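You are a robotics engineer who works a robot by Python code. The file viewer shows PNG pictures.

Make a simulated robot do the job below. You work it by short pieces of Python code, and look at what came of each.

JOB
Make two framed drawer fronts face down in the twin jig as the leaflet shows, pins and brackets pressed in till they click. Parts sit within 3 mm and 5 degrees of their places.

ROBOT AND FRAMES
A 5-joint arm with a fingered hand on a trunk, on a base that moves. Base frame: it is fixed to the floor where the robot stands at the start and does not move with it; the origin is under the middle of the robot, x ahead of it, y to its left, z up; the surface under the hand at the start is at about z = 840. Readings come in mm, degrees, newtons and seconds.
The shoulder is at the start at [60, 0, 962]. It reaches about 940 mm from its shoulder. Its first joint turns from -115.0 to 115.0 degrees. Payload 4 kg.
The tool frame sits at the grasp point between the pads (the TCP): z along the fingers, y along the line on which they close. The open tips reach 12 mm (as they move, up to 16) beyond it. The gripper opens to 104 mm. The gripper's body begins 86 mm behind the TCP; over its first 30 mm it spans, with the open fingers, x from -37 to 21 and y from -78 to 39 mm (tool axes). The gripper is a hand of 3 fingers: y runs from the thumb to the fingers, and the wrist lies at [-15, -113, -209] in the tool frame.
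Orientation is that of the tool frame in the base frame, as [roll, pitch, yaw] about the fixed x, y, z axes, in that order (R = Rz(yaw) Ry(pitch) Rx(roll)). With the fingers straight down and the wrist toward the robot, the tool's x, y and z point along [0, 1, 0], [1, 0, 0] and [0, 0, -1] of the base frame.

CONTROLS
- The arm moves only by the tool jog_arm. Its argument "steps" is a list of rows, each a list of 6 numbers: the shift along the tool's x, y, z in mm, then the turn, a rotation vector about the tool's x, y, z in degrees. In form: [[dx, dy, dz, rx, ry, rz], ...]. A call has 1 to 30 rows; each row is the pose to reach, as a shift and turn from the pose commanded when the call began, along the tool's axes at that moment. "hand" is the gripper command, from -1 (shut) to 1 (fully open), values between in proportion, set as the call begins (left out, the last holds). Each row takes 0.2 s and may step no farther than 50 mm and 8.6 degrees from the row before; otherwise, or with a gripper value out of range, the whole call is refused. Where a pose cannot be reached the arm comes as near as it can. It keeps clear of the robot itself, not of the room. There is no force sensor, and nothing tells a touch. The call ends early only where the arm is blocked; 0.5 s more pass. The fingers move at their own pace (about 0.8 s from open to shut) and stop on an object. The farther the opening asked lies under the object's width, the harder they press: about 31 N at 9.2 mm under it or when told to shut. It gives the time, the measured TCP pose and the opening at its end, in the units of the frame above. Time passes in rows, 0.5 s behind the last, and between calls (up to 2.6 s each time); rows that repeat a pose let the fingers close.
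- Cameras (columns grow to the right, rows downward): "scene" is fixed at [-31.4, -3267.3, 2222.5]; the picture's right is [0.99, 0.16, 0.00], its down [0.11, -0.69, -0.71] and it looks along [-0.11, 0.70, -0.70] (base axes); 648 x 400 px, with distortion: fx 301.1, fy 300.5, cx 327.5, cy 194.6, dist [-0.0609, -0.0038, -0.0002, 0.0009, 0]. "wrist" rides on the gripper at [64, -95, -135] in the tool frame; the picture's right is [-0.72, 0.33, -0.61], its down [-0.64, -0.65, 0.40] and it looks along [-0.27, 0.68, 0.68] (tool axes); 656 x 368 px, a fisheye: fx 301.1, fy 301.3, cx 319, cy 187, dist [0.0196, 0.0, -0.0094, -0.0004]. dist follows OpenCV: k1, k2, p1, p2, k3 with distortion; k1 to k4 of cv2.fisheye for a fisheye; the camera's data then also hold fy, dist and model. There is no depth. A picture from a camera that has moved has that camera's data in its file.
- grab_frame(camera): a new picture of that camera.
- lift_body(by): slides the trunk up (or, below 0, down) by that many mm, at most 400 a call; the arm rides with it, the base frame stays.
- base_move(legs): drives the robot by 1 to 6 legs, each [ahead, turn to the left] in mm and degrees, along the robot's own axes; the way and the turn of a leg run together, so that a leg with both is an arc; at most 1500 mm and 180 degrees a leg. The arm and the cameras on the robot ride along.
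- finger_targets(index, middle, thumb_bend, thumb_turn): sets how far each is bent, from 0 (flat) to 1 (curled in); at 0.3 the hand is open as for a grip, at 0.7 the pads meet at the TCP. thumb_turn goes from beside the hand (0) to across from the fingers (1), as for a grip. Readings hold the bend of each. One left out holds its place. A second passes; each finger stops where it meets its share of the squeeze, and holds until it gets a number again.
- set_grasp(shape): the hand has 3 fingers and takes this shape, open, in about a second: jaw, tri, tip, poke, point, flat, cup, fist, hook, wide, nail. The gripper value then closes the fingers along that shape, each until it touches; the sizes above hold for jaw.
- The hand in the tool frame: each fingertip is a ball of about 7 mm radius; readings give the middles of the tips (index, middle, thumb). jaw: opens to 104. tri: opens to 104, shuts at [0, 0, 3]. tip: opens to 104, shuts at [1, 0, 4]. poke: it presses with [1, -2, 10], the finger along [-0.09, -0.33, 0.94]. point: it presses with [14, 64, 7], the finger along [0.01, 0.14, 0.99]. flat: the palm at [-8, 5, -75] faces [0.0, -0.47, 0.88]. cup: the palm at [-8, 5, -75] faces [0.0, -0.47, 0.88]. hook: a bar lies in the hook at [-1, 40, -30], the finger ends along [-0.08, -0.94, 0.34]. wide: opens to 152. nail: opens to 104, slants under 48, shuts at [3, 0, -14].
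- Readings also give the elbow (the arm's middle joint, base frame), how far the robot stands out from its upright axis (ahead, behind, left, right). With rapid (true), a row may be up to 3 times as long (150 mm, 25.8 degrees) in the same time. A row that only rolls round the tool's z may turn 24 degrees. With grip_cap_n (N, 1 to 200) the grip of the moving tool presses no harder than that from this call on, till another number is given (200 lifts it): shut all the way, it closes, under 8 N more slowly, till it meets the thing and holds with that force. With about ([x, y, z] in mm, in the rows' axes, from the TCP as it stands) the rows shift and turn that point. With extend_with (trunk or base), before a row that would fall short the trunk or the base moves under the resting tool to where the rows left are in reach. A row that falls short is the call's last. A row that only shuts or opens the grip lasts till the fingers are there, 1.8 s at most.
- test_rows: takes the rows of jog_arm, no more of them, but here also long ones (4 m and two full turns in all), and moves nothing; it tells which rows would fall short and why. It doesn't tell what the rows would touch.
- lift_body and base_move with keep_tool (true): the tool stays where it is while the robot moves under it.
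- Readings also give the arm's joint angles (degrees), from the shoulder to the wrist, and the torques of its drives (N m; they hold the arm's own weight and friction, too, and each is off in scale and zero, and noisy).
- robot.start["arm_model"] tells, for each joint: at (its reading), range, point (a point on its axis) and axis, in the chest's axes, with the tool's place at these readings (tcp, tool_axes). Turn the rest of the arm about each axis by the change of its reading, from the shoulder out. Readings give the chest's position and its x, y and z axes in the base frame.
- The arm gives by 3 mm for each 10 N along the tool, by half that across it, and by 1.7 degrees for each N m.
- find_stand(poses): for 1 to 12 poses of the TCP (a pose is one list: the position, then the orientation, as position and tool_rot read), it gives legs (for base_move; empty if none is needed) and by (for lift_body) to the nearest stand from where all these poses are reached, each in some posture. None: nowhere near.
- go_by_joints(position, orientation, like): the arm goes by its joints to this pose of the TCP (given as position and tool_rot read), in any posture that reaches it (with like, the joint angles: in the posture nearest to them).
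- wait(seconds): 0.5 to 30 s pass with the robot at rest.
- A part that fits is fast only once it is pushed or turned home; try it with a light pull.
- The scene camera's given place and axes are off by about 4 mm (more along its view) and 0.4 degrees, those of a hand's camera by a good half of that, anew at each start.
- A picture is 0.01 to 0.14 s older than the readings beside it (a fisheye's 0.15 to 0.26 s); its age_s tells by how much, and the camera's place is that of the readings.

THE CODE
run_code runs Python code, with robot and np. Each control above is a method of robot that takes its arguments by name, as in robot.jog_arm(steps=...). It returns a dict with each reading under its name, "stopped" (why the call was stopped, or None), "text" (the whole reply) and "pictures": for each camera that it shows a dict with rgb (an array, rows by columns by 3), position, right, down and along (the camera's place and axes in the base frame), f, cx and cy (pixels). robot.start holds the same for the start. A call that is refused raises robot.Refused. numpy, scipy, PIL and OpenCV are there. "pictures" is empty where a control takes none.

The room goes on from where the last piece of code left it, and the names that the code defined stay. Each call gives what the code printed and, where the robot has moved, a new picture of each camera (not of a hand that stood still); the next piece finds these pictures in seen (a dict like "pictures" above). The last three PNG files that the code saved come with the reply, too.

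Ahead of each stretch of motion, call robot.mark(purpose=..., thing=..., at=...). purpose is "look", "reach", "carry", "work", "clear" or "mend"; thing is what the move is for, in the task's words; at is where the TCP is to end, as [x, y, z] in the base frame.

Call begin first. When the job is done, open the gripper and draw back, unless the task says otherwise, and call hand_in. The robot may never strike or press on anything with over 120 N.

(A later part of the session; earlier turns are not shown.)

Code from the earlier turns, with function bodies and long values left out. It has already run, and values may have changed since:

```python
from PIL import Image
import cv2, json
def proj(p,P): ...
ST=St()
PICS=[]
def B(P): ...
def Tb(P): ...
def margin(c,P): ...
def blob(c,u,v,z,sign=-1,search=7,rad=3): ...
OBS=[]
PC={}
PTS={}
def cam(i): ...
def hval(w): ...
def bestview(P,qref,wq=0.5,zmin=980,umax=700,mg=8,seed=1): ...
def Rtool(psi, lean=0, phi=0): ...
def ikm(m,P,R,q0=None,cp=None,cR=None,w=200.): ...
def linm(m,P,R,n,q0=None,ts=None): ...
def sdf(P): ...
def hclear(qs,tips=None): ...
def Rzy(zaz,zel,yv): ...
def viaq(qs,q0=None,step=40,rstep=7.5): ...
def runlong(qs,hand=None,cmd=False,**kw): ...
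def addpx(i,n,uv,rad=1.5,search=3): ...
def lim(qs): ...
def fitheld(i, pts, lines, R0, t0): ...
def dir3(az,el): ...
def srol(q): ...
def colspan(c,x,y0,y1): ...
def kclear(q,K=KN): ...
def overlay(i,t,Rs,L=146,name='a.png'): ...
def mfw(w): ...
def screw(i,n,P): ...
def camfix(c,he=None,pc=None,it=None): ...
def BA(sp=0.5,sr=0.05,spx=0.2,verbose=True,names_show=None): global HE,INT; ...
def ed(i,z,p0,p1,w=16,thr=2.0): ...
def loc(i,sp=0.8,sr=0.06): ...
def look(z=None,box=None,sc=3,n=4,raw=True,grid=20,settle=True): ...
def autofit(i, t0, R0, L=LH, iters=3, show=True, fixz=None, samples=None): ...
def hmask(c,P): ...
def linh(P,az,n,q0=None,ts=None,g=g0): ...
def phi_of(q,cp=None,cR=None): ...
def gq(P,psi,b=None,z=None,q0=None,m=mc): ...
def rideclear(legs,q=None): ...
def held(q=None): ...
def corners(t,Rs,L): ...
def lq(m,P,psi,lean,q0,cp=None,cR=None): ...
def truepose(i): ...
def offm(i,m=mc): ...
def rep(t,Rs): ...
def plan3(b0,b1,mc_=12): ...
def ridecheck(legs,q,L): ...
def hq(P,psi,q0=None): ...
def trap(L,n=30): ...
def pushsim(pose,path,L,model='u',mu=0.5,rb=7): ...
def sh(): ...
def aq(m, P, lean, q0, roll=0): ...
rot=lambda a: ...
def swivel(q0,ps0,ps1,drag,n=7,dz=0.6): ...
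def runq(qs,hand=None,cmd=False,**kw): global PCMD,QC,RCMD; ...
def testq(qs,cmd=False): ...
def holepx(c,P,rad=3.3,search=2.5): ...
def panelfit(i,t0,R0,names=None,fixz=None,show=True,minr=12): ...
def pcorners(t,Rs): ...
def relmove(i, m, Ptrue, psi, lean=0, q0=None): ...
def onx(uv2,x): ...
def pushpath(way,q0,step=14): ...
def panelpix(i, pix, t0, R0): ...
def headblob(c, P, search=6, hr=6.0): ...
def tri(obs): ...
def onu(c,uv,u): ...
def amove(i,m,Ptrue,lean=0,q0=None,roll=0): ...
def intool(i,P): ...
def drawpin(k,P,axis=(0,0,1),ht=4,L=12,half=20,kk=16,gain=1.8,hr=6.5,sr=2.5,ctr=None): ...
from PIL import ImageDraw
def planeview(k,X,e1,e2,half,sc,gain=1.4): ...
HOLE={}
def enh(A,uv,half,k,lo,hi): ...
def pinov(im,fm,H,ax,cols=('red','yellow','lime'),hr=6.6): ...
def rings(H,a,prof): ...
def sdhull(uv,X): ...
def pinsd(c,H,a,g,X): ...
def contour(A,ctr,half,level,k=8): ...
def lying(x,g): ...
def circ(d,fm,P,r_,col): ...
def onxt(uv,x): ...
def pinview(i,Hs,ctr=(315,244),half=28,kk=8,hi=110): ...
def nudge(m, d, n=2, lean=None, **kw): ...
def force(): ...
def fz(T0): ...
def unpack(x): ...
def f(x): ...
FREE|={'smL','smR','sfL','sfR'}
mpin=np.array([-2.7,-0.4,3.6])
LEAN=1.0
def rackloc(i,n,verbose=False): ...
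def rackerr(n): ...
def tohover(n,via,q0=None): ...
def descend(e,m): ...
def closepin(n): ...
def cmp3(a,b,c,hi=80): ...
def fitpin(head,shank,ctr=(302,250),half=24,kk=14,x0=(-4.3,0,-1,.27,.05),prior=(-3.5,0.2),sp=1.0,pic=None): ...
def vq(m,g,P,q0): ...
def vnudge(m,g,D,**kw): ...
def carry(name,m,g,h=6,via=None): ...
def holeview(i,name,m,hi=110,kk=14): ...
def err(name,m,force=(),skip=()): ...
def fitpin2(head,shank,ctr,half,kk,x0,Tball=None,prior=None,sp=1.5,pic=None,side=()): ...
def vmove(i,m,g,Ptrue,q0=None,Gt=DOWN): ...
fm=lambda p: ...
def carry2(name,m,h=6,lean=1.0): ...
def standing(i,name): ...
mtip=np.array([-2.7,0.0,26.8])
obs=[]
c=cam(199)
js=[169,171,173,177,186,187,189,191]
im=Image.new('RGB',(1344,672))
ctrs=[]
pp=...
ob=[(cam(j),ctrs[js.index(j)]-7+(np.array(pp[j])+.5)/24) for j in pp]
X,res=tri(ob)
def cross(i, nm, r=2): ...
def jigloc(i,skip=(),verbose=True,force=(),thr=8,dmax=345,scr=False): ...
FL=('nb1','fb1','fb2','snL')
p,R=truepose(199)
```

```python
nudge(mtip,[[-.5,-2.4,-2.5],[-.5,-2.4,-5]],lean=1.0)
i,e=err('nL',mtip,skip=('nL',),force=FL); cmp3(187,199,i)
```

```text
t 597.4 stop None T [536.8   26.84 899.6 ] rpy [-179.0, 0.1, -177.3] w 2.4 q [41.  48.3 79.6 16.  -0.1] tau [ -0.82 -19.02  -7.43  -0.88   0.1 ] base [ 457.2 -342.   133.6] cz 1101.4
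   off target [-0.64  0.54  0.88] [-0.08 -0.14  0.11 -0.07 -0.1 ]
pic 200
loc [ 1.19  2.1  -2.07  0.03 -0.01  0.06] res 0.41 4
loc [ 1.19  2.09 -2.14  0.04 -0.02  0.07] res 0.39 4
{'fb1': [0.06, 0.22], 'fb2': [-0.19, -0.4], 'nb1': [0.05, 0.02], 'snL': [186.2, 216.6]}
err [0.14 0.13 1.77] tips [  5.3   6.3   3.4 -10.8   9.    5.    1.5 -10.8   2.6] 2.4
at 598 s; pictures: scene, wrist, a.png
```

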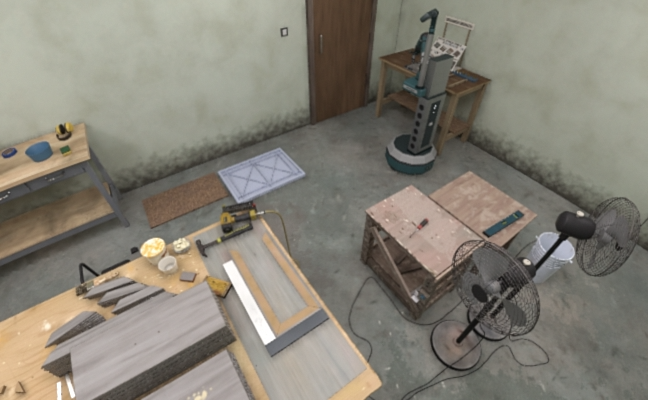

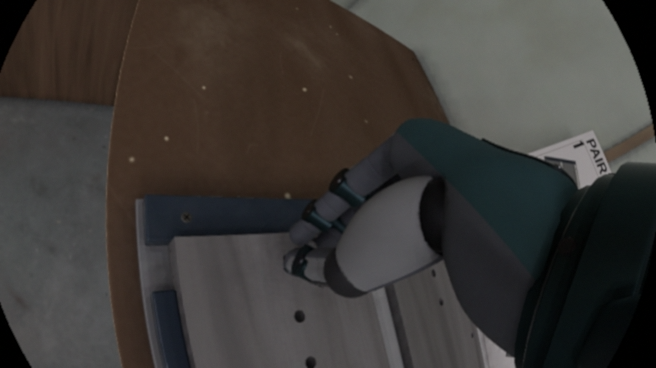

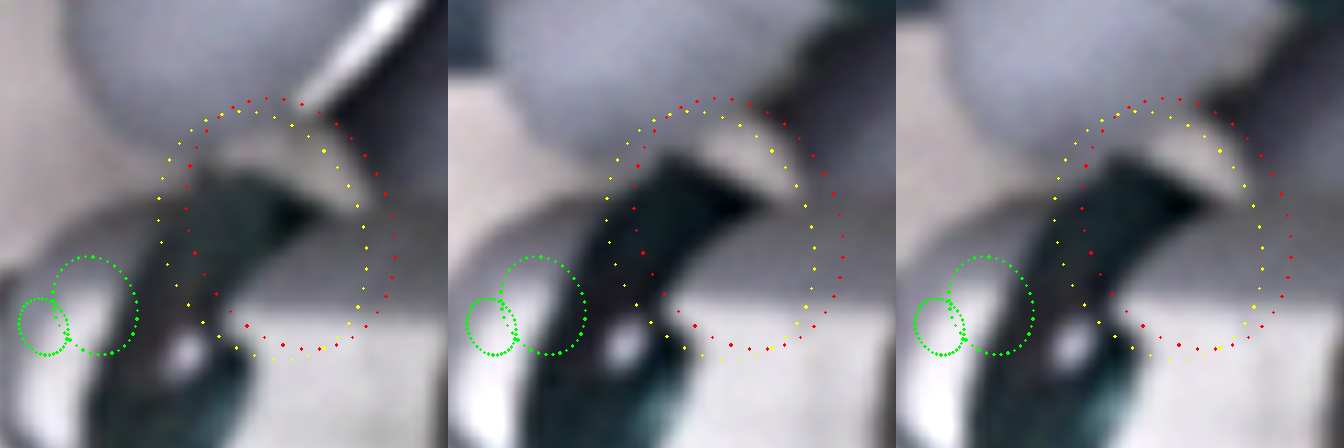

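```python
FREE.discard('nL'); FL=('nb1','fb1','fb2','snL','nb2')
nudge(mtip,[[0,0,-2.2],[0,0,-4.6]],lean=1.0)
i,e=err('nL',mtip,force=FL); cmp3(199,200,i)
```

```text
t 598.6 stop None T [534.54  26.94 896.1 ] rpy [-179.0, 0.0, -177.3] w 2.4 q [40.9 48.8 79.6 15.5 -0.1] tau [ -0.75 -18.28  -6.26  -0.55   0.06] base [ 457.2 -342.   133.6] cz 1101.4
   off target [-1.69  1.19  0.62] [-0.18 -0.08  0.1  -0.11 -0.1 ]
pic 201
loc [ 1.11  1.91 -1.96  0.03 -0.06 -0.02] res 2.03 5
loc [ 1.09  1.92 -1.89  0.02 -0.05 -0.02] res 2.19 5
{'fb1': [-0.06, -0.0], 'fb2': [-0.0, 0.1], 'nb1': [0.14, 0.23], 'nb2': [-0.48, -1.37], 'snL': [188.9, 215.4]}
err [-0.33  0.74 -2.69] tips [  5.3   6.3   3.4 -11.4   9.4   4.5   1.5 -10.8   2.6] 2.4
at 599 s; pictures: scene, wrist, a.png
```

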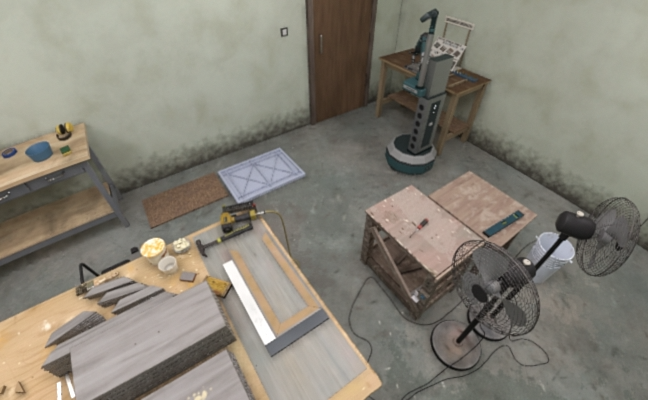

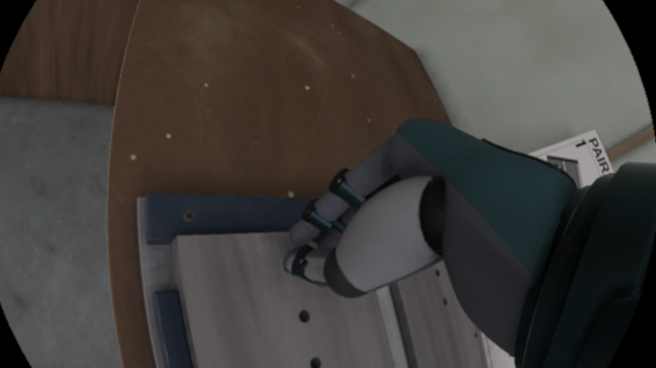

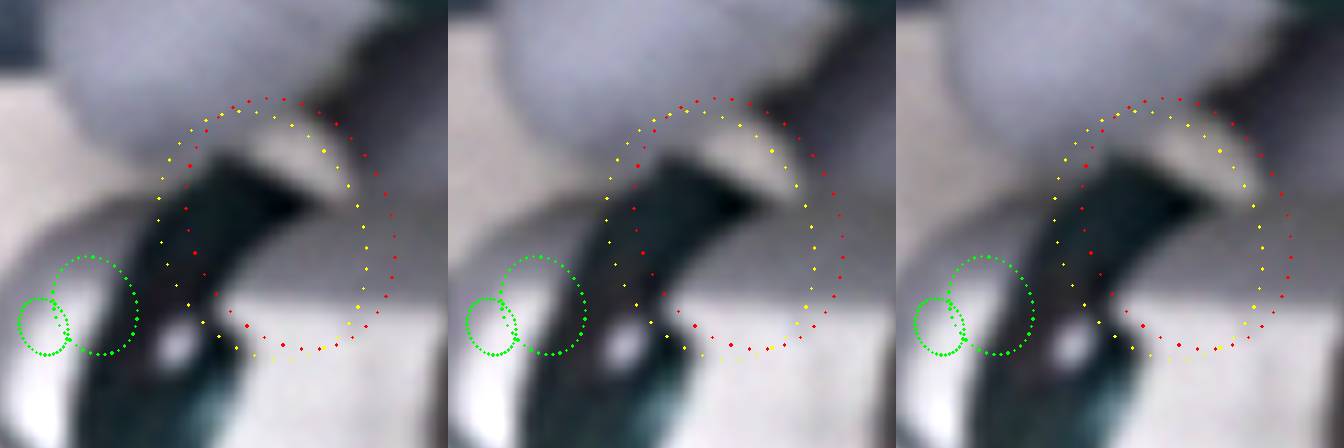

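```python
FL=('nb1','fb1','fb2','snL')
nudge(mtip,[[0.5,-0.7,-.8],[0.5,-0.7,-2.4]],lean=1.0)
i,e=err('nL',mtip,force=FL); cmp3(200,201,i)
```

```text
t 600.1 stop None T [535.49  24.91 894.  ] rpy [-179.1, 0.1, -177.3] w 2.8 q [41.1 48.8 79.8 15.3 -0.2] tau [ -0.37 -16.21  -5.13  -0.3   -0.03] base [ 457.2 -342.   133.6] cz 1101.4
   off target [-0.77 -0.23  1.93] [-0.05 -0.29  0.25 -0.06 -0.2 ]
pic 202
loc [ 0.79  0.89 -1.15  0.08 -0.05  0.11] res 0.37 4
loc [ 0.78  0.88 -1.18  0.08 -0.06  0.12] res 0.37 4
{'fb1': [-0.18, -0.39], 'fb2': [-0.02, 0.14], 'nb1': [0.09, 0.04], 'snL': [187.4, 211.9]}
err [ 0.68 -1.05 -3.8 ] tips [  5.3   6.3   3.4 -11.4   9.4   4.5   1.5 -10.8   2.6] 2.8
at 601 s; pictures: scene, wrist, a.png
```

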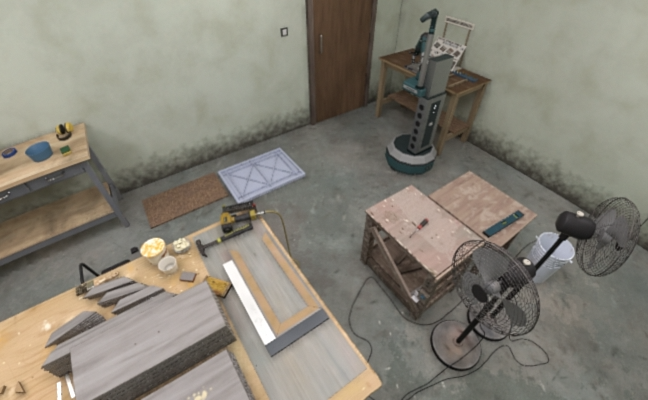

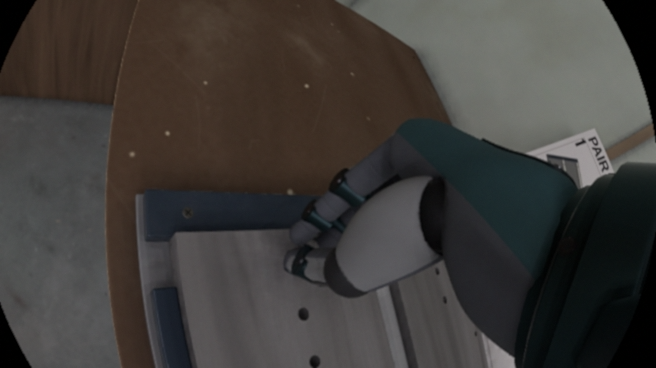

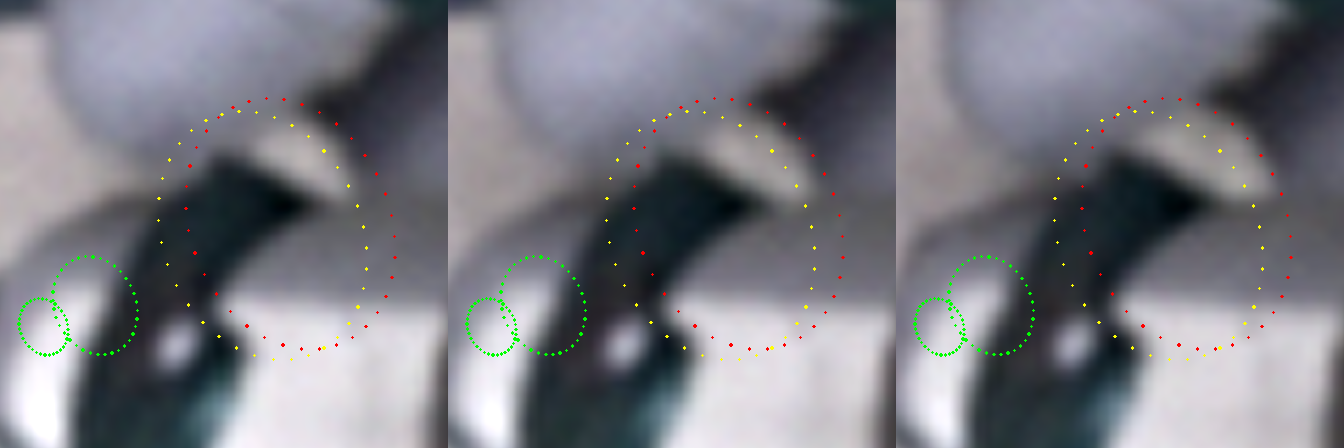

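```python
def sheet(js,ctr=(310,243),half=12,k=14,his=None):
    S=int(2*half*k); im=Image.new('RGB',(S*4,S*((len(js)+3)//4)))
    for n,j in enumerate(js):
        A=PICS[j]['rgb']; hi=np.percentile(A[236:250,304:320].max(2),97)*1.15 if his is None else his
        t=enh(A,ctr,half,k,3,hi); ImageDraw.Draw(t).text((4,4),str(j),fill='yellow'); im.paste(t,(S*(n%4),S*(n//4)))
    im.save('a.png')
sheet([148,150,185,187,197,198,199,202])
print(fz(np.array([-0.82,-19.02,-7.43,-0.88,0.1])))
```

```text
[0.4 1.  4. ]
at 601 s; pictures: a.png
```

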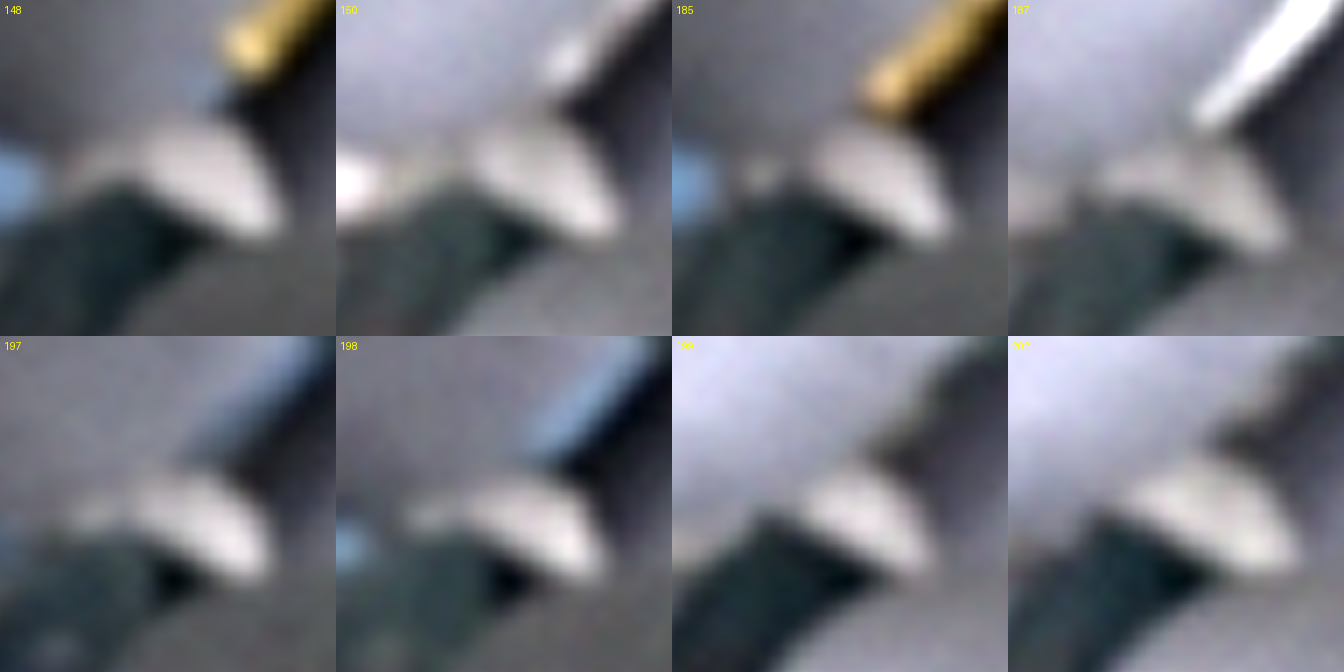

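```python
robot.mark(purpose='mend',thing='pin',at=[float(x) for x in B(HOLE['nL']+[3,-3,23])])
nudge(mtip,[[1.2,-1.0,.3],[2.3,-2.0,.6]],lean=1.0)
i,e=err('nL',mtip,force=FL); gp=np.array([0,0,1.]); holeview(i,'nL',mtip,hi=90)
```

```text
t 601.4 stop None T [538.09  21.84 892.9 ] rpy [-179.1, 0.0, -177.7] w 3.3 q [41.4 48.8 80.1 15.   0. ] tau [ -0.06 -19.42  -6.9   -0.75   0.02] base [ 457.2 -342.   133.6] cz 1101.3
   off target [-0.94 -0.7  -0.75] [ 0.   -0.23  0.56 -0.44  0.  ]
pic 203
loc [-0.2   0.46 -1.84  0.07 -0.06  0.12] res 0.22 4
loc [-0.2   0.44 -1.86  0.07 -0.07  0.12] res 0.21 4
{'fb1': [-0.08, -0.21], 'fb2': [-0.11, 0.1], 'nb1': [0.1, 0.03], 'snL': [184.3, 207.8]}
err [ 2.73 -3.41 -5.79] tips [  5.3   6.3   3.4 -11.4   9.4   4.5   1.4 -12.5   3.7] 3.1
at 602 s; pictures: scene, wrist, a.png
```

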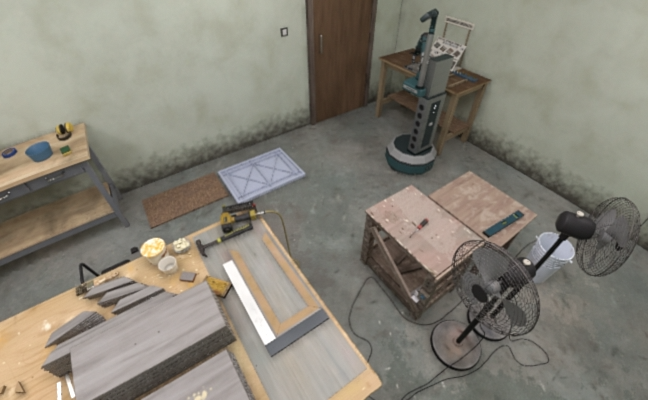

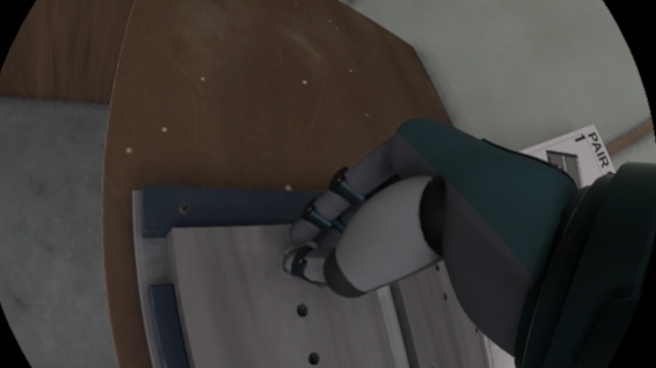

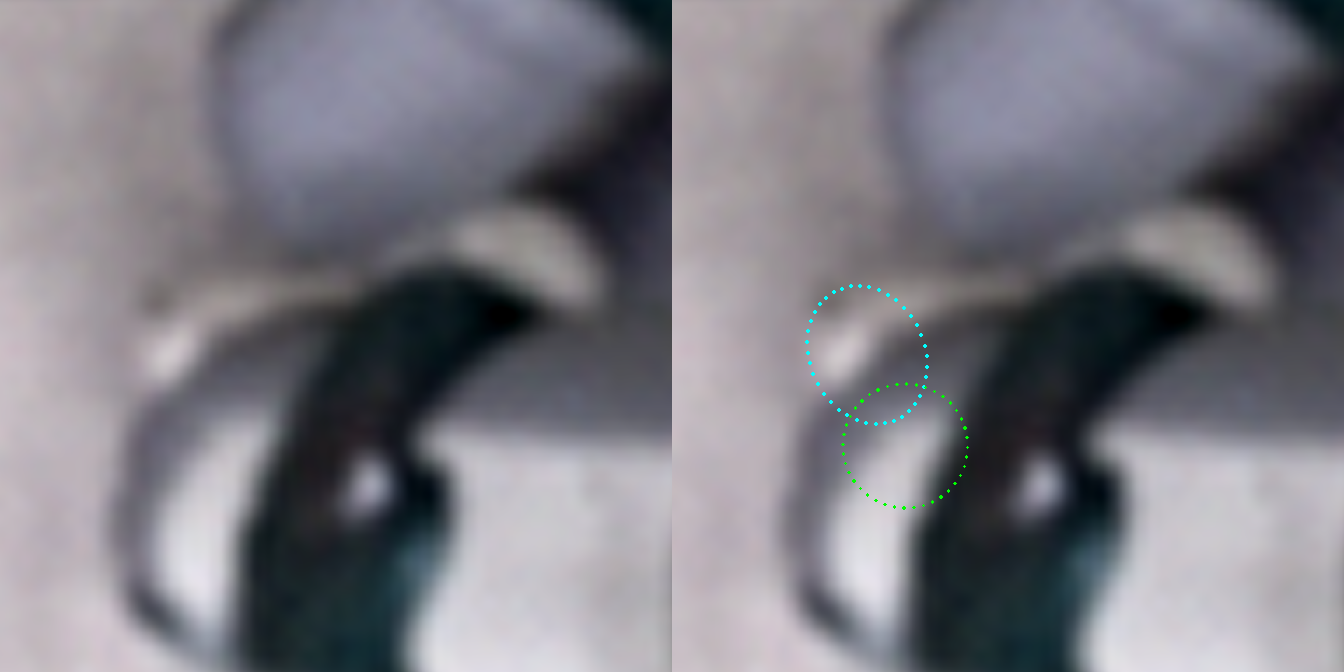

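```python
robot.mark(purpose='carry',thing='pin',at=[float(x) for x in B(HOLE['nL']+[0,0,18])])
nudge(mtip,[[-1.3,1.6,-.8],[-2.3,2.9,-2.4]],lean=1.0)
i,e=err('nL',mtip,force=FL); cmp3(202,203,i)
```

```text
t 602.6 stop None T [534.69  26.52 892.5 ] rpy [-179.2, 0.0, -177.2] w 3.1 q [41.  49.2 79.7 14.9 -0.1] tau [ -0.85 -18.56  -6.77  -0.65   0.06] base [ 457.2 -342.   133.6] cz 1101.4
   off target [-1.05  0.31  0.32] [-0.1  -0.17  0.33 -0.36 -0.1 ]
pic 204
loc [ 0.58  1.34 -2.41  0.09 -0.02  0.05] res 0.29 4
loc [ 0.59  1.34 -2.41  0.09 -0.02  0.05] res 0.3 4
{'fb1': [-0.03, -0.31], 'fb2': [-0.17, 0.14], 'nb1': [0.15, 0.06], 'snL': [190.5, 212.3]}
err [-0.04  0.59 -7.98] tips [  5.7   3.8   3.  -10.9   7.9   3.7   0.2  -9.5   3.4] 3.5
at 603 s; pictures: scene, wrist, a.png
```

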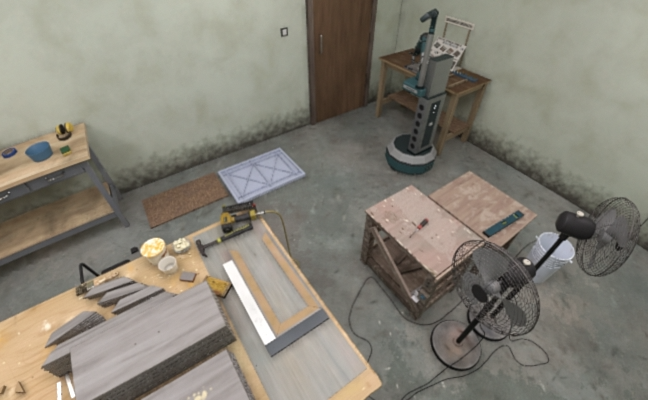

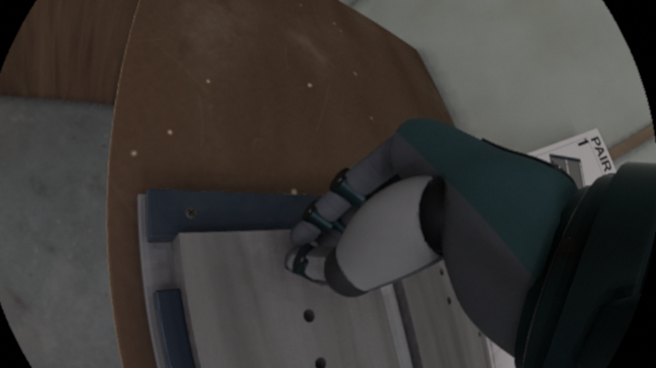

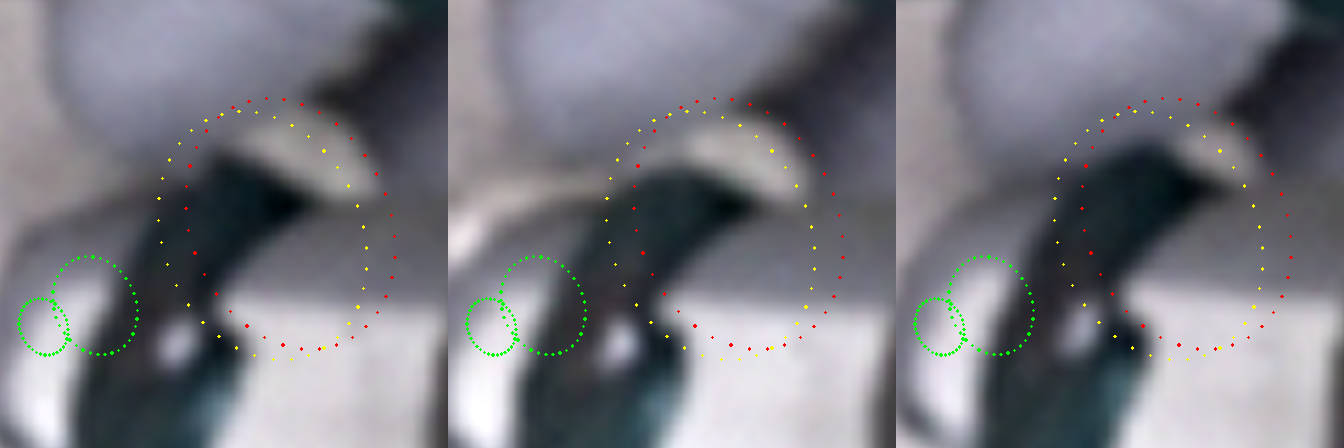

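```python
robot.mark(purpose='clear',thing='pin',at=[float(x) for x in B(HOLE['nL']+[0,0,55])])
nudge(mtip,[[0,0,0],[0,0,0],[0,0,4],[0,0,16],[0,0,36]],lean=1.0,hand=hval(22))
i=look(None,raw=False); jigloc(i,force=FL)
standing(i,'nL').save('a.png')
```

```text
t 605.3 stop None T [535.69  25.97 927.1 ] rpy [-179.2, 0.0, -177.2] w 22.9 q [41.  45.7 79.4 18.6 -0.1] tau [ -0.58 -18.42  -7.77  -0.75   0.05] base [ 457.2 -342.   133.6] cz 1101.4
   off target [-0.93  0.58  1.5 ] [-0.1  -0.3   0.36 -0.36 -0.1 ]
pic 205
loc [ 0.23  0.62 -1.29  0.01  0.02 -0.03] res 0.04 2
loc [ 0.27  0.64 -1.39  0.01  0.01 -0.03] res 0.03 2
{'nb1': [0.03, 0.0], 'snL': [176.7, 228.6]}
at 606 s; pictures: scene, wrist, a.png
```

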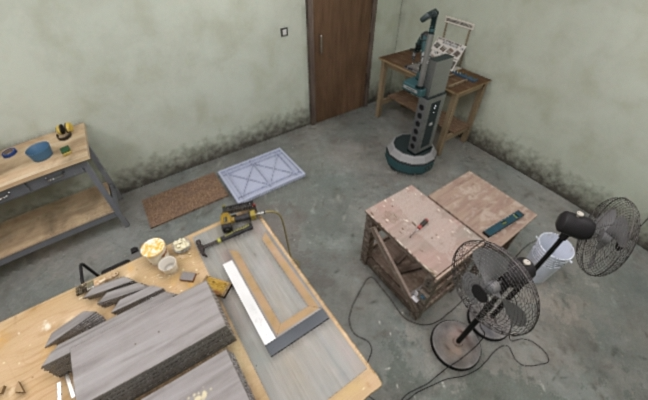

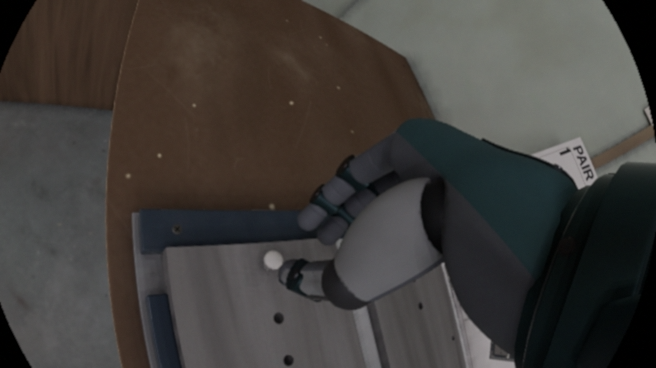

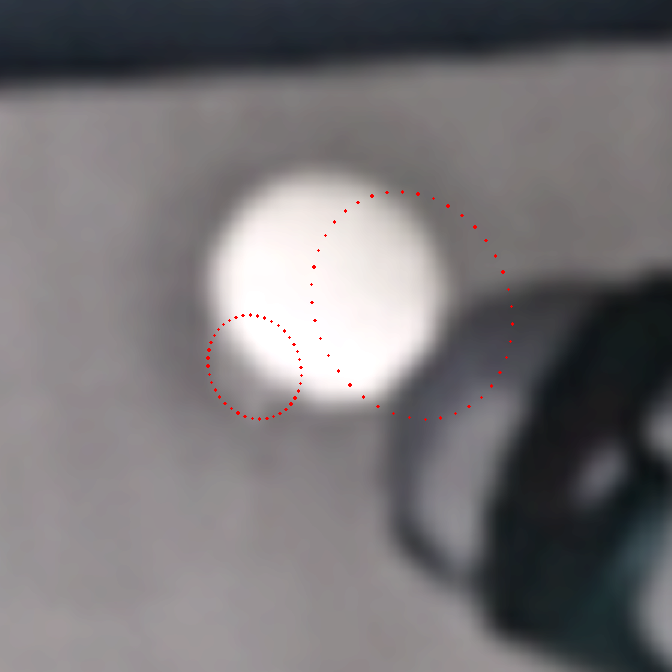

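```python
tohover(2,[np.array([775,-345,914.])])
i,e=rackerr(2)
```

```text
t 610.3 stop None T [ 823.95 -428.12  882.7 ] rpy [-178.7, -0.1, 138.5] w 18.6 q [85.1 58.  63.8 22.4  0.2] tau [ -0.42 -20.96  -7.68  -0.87   0.05] base [ 457.2 -342.   133.6] cz 1101.4
   off target [-0.6  -0.79  0.25] [ 0.06 -0.07  0.02  0.26  0.2 ]
pic 206
loc [-0.22  0.03  0.5  -0.03 -0.04  0.11] res 0.2 3
loc [-0.23  0.03  0.51 -0.03 -0.04  0.11] res 0.2 3
err [-1.27  0.1  10.53] head [1.25 0.26] 46 lean 1.2 tips [  6.8  17.5   4.7 -10.9  17.4   4.2   0.5 -18.1   3. ] 18.6
at 611 s; pictures: scene, wrist
```

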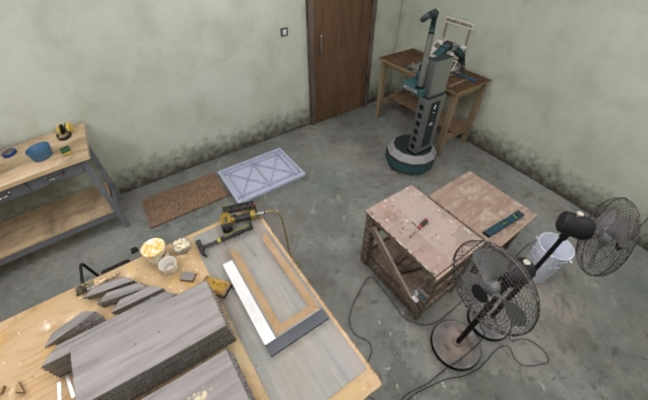

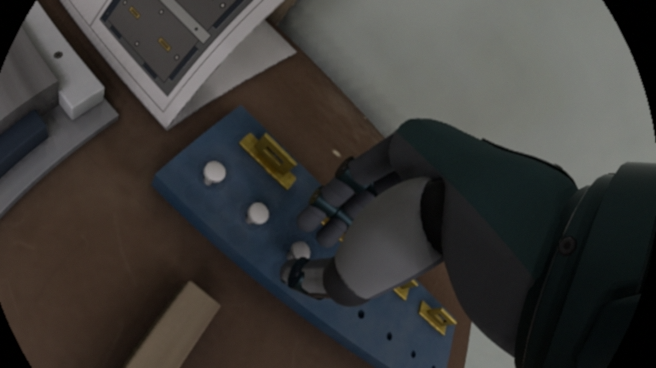

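```python
descend(e-np.array([0,0.0,0.4]),mpin)
i,e=rackerr(2)
```

```text
t 611.7 stop None T [ 825.53 -429.65  872.5 ] rpy [-178.7, -0.1, 138.5] w 18.6 q [85.1 59.2 63.3 21.8  0.2] tau [ -0.54 -20.72  -7.89  -0.85   0.03] base [ 457.2 -342.   133.6] cz 1101.4
   off target [-1.26 -0.51 -0.18] [ 0.04 -0.08  0.08  0.31  0.2 ]
pic 207
loc [-0.59 -0.97  0.31 -0.08 -0.08  0.1 ] res 0.4 3
loc [-0.59 -0.97  0.31 -0.09 -0.08  0.1 ] res 0.39 3
err [ 0.59 -0.84  0.41] head [ 0.84 -0.35] 62 lean 1.2 tips [  6.8  17.5   4.7 -10.9  17.4   4.2   0.5 -18.1   3. ] 18.6
at 612 s; pictures: scene, wrist
```

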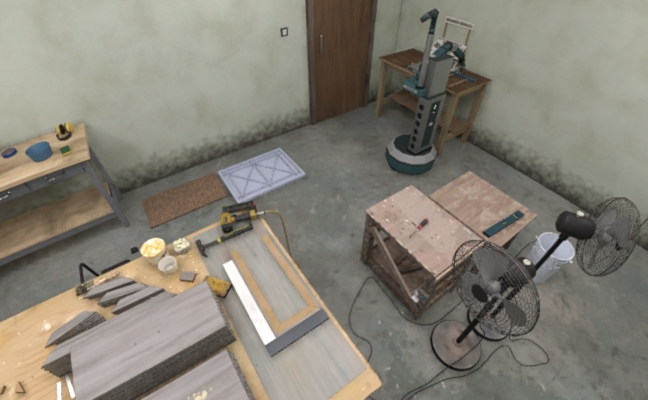

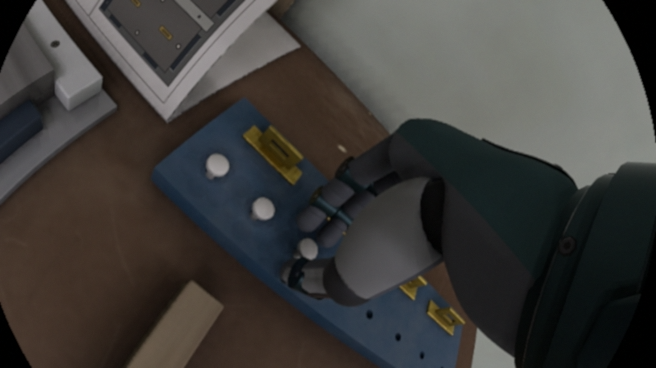

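```python
nudge(mpin,[[0,0,-0.3]]*3,hand=-1,grip_cap_n=4,lean=LEAN)
i,e=rackerr(2); cmp3(145,182,i)
```

```text
t 613.6 stop None T [ 825.75 -429.72  872.1 ] rpy [-178.7, -0.1, 138.4] w 4.9 q [85.2 59.3 63.2 21.8  0.2] tau [ -0.63 -20.58  -7.73  -0.74   0.07] base [ 457.2 -342.   133.6] cz 1101.4
   off target [-0.81 -1.7  -0.4 ] [ 0.14 -0.01 -0.02  0.34  0.2 ]
pic 208
loc [-0.61 -0.96  0.32 -0.08 -0.08  0.11] res 0.3 3
loc [-0.61 -0.96  0.32 -0.08 -0.08  0.12] res 0.3 3
err [ 0.76 -0.77  0.22] head [4.46 2.07] 7 lean 1.2 tips [  5.2   6.6   4.9 -11.5   9.5   3.8  -0.5 -11.3   1.9] 4.9
at 614 s; pictures: scene, wrist, a.png
```

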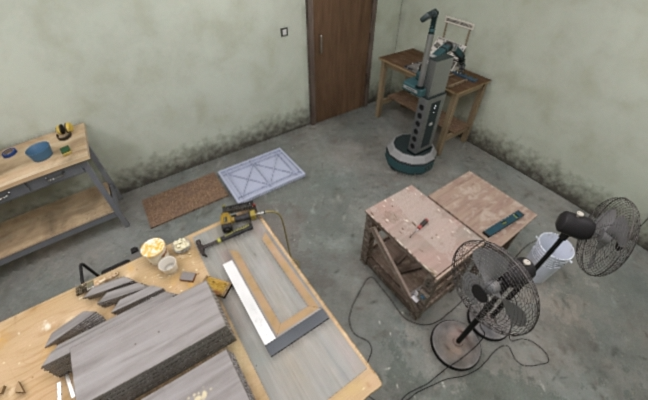

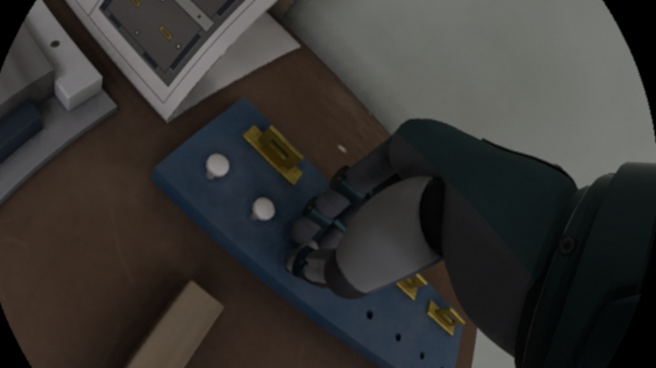

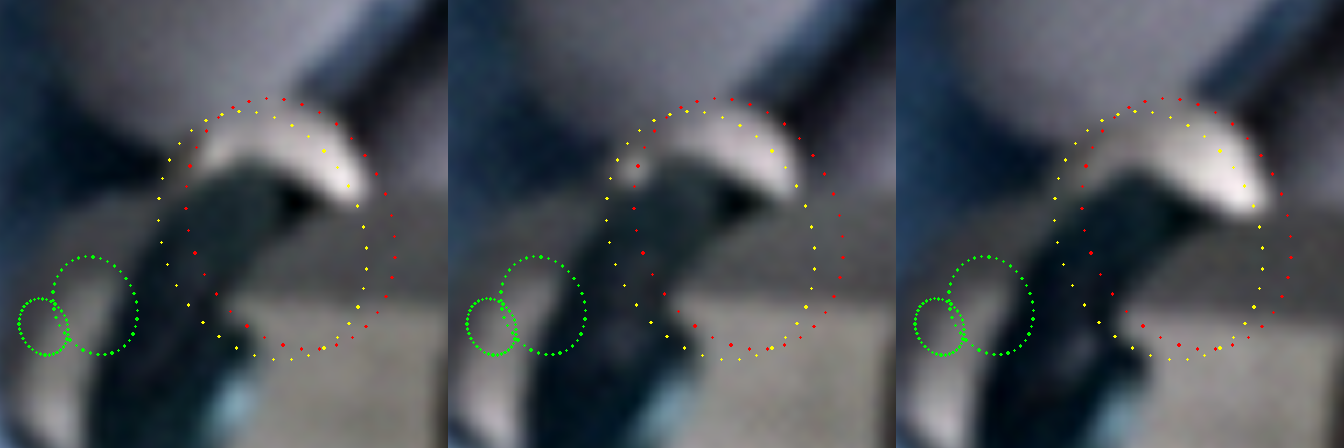

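```python
nudge(mpin,[[-.2,0,-1.5],[-.3,0,-3.0]],grip_cap_n=2.5,lean=LEAN)
i,e=rackerr(2); cmp3(146,183,i)
```

```text
t 614.9 stop None T [ 826.87 -429.27  871.5 ] rpy [-178.9, -0.2, 138.5] w 5.3 q [85.1 59.4 63.3 21.5  0.2] tau [ -0.5  -19.26  -6.56  -0.48   0.05] base [ 457.2 -342.   133.6] cz 1101.4
   off target [-0.74 -0.48  1.32] [ 0.04 -0.14 -0.    0.35  0.2 ]
pic 209
loc [-0.71 -0.82  0.02 -0.08 -0.07  0.14] res 0.27 3
loc [-0.71 -0.82  0.02 -0.08 -0.08  0.14] res 0.27 3
err [ 0.4  -0.35 -1.49] head [3.74 2.25] 14 lean 1.2 tips [  5.2   6.6   4.9 -11.5   9.5   3.8   0.7 -11.7   3.2] 5.8
at 615 s; pictures: scene, wrist, a.png
```

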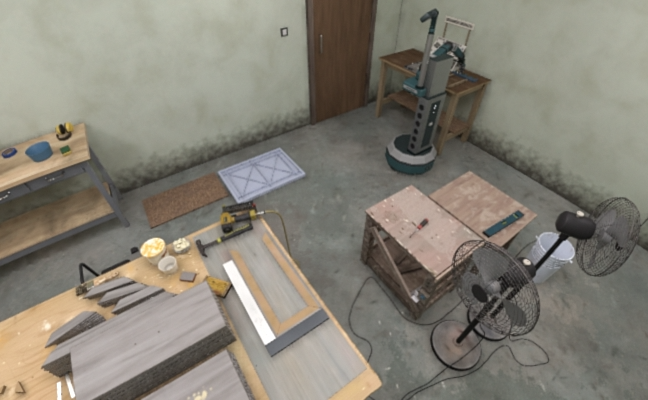

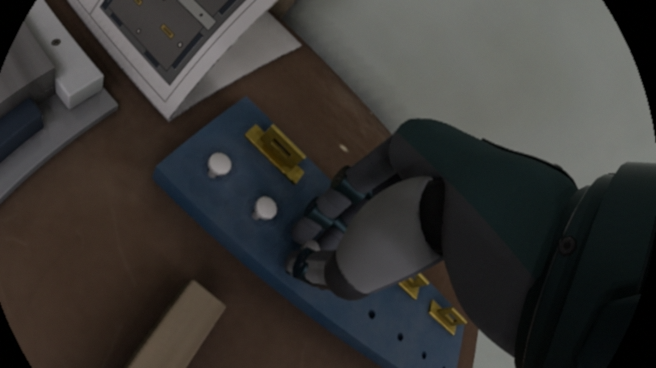

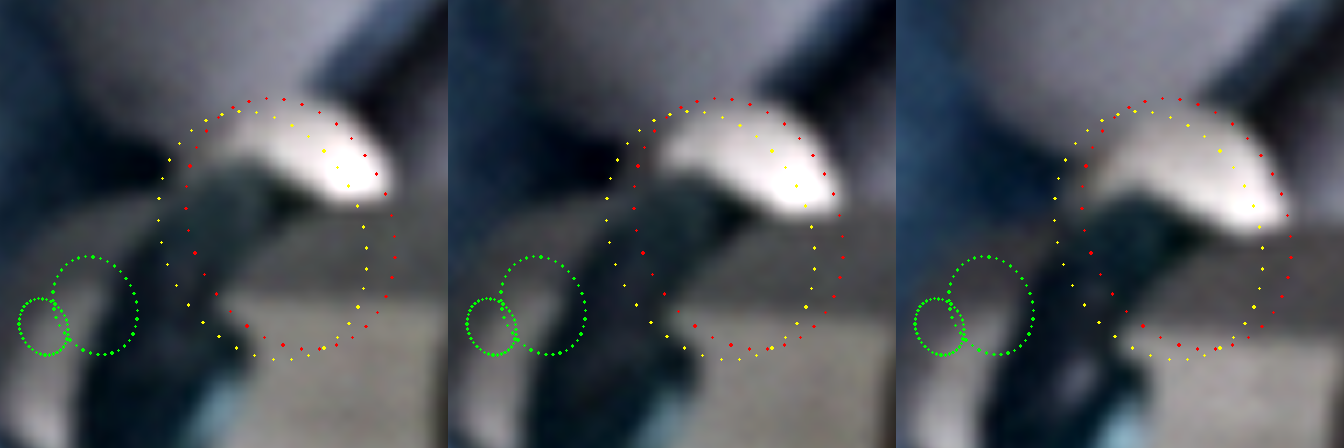

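```python
robot.mark(purpose='carry',thing='pin',at=[float(x) for x in B(HOLE['fN']+[0,0,18])])
nudge(mpin,[[0,0,2.5],[0,0,5.5],[0,0,9]],grip_cap_n=4,lean=LEAN)
i,e=rackerr(2); cmp3(147,184,i)
```

```text
t 616.4 stop None T [ 824.49 -430.31  878.8 ] rpy [-178.9, -0.2, 138.5] w 4.3 q [85.2 58.5 63.5 22.2  0.2] tau [ -0.51 -20.98  -7.47  -0.76   0.05] base [ 457.2 -342.   133.6] cz 1101.4
   off target [-0.72 -1.86  0.78] [ 0.14 -0.18  0.12  0.26  0.2 ]
pic 210
loc [-0.15  0.1   0.6  -0.06 -0.09  0.15] res 0.39 3
loc [-0.15  0.1   0.6  -0.06 -0.09  0.15] res 0.39 3
err [ 0.11 -1.02  6.46] head [4.01 4.07] -1 lean 1.2 tips [  5.2   6.6   4.9 -11.1   9.9   4.4  -0.2 -10.8   3.4] 4.3
at 617 s; pictures: scene, wrist, a.png
```

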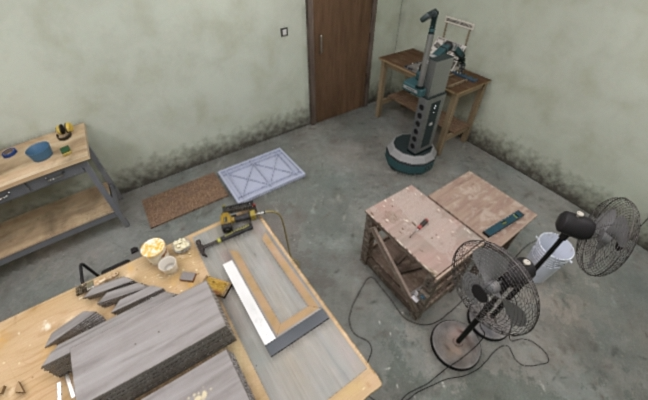

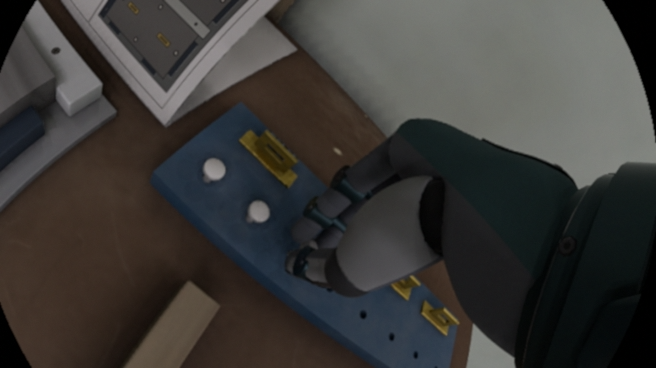

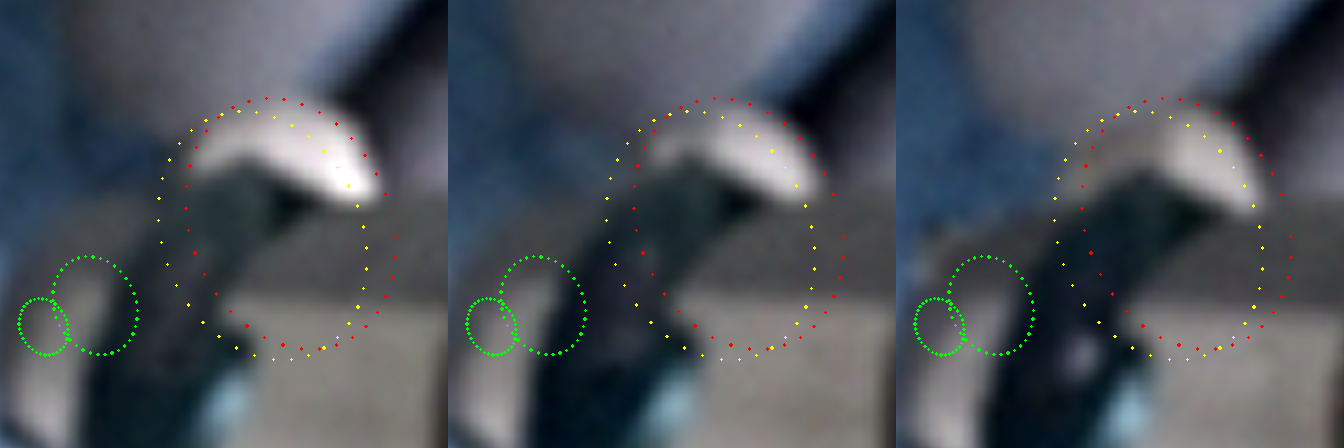

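```python
nudge(mpin,[[0,0,7],[0,0,15],[0,0,24]],lean=LEAN)
i=look(None,raw=False); print(i,ST.w,ST.tips)
im=Image.new('RGB',(1344,672)); im.paste(enh(PICS[210]['rgb'],(298,250),24,14,5,80),(0,0)); im.paste(enh(PICS[i]['rgb'],(298,250),24,14,5,80),(672,0)); im.save('a.png')
```

```text
t 617.9 stop None T [ 826.66 -429.35  902.4 ] rpy [-178.9, -0.2, 138.5] w 4.3 q [85.2 56.4 63.4 24.4  0.2] tau [ -0.88 -20.96  -7.49  -0.86   0.11] base [ 457.2 -342.   133.6] cz 1101.4
   off target [-0.58 -1.77  0.65] [ 0.14 -0.09 -0.    0.3   0.2 ]
pic 211
211 4.7 [[  5.2   6.6   4.9]
 [-11.1   9.9   4.4]
 [ -0.2 -10.8   3.4]]
at 618 s; pictures: scene, wrist, a.png
```

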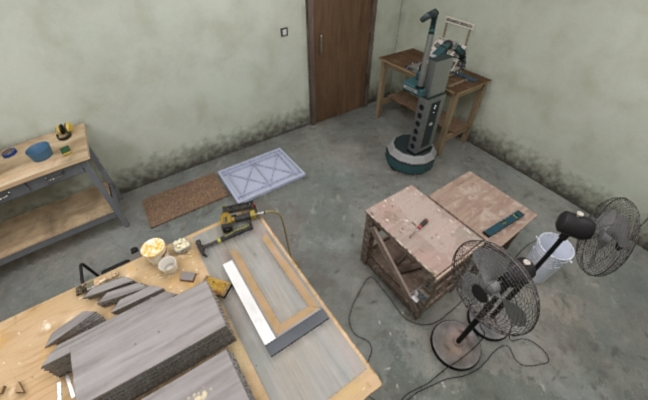

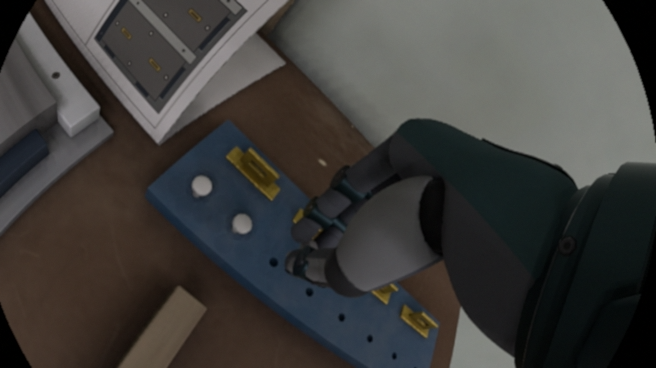

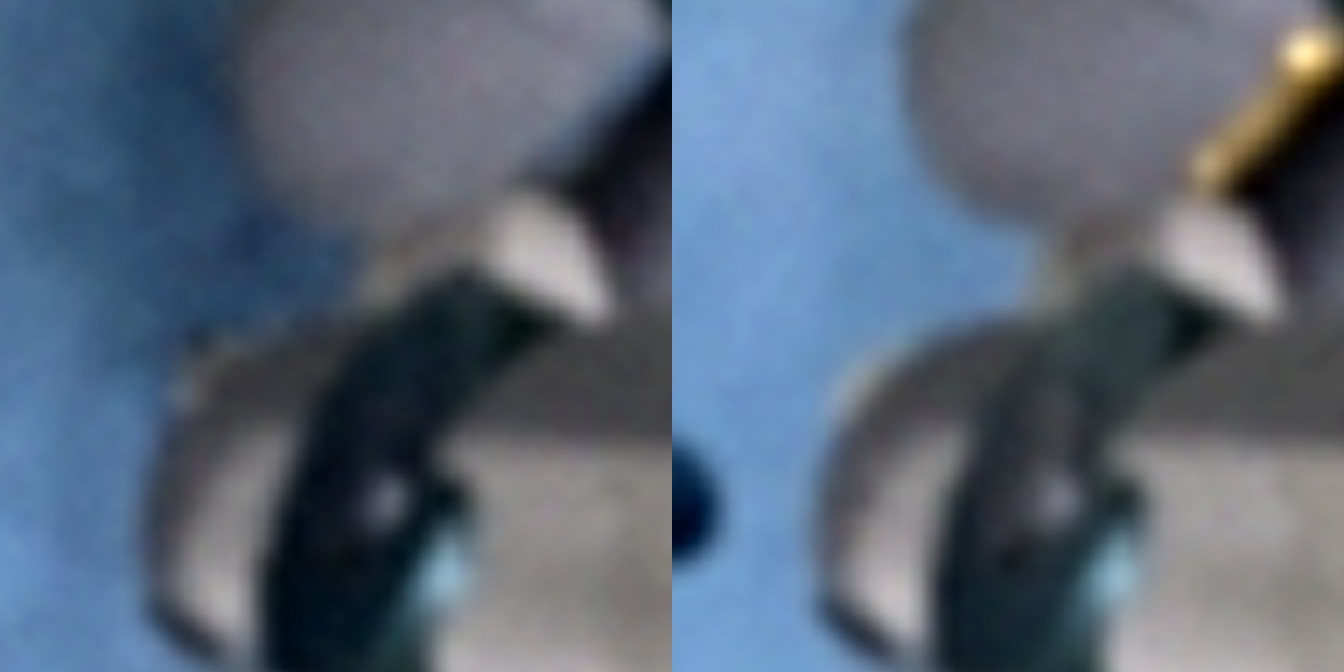

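```python
mtip=np.array([-1.3,-0.1,26.3])
carry2('fN',mtip)
i,e=err('fN',mtip,skip=('fN',)); holeview(i,'fN',mtip,hi=90)
```

```text
t 621.9 stop None T [ 659.89 -104.54  903.  ] rpy [-178.8, 0.2, 168.1] w 4.8 q [55.8 48.7 78.3 17.1 -0.3] tau [ -0.43 -19.46  -7.66  -0.75   0.03] base [ 457.2 -342.   133.6] cz 1101.4
   off target [-0.97 -0.36 -1.4 ] [-0.03  0.03  0.16 -0.08 -0.3 ]
pic 212
loc [-0.25  1.53 -0.6  -0.11  0.01 -0.06] res 0.3 7
loc [-0.25  1.52 -0.6  -0.11  0.01 -0.06] res 0.29 7
{'fL': [-0.22, 0.15], 'fb1': [-0.06, 0.04], 'fb2': [-0.08, -0.18], 'nb1': [0.04, -0.04], 'nb2': [0.01, -0.03], 'sfL': [0.28, -0.1], 'smL': [0.08, 0.24]}
err [0.46 0.74 5.09] tips [  5.9   8.3   5.5 -10.9   8.9   4.2   1.3  -9.7   3.2] 3.6
at 622 s; pictures: scene, wrist, a.png
```

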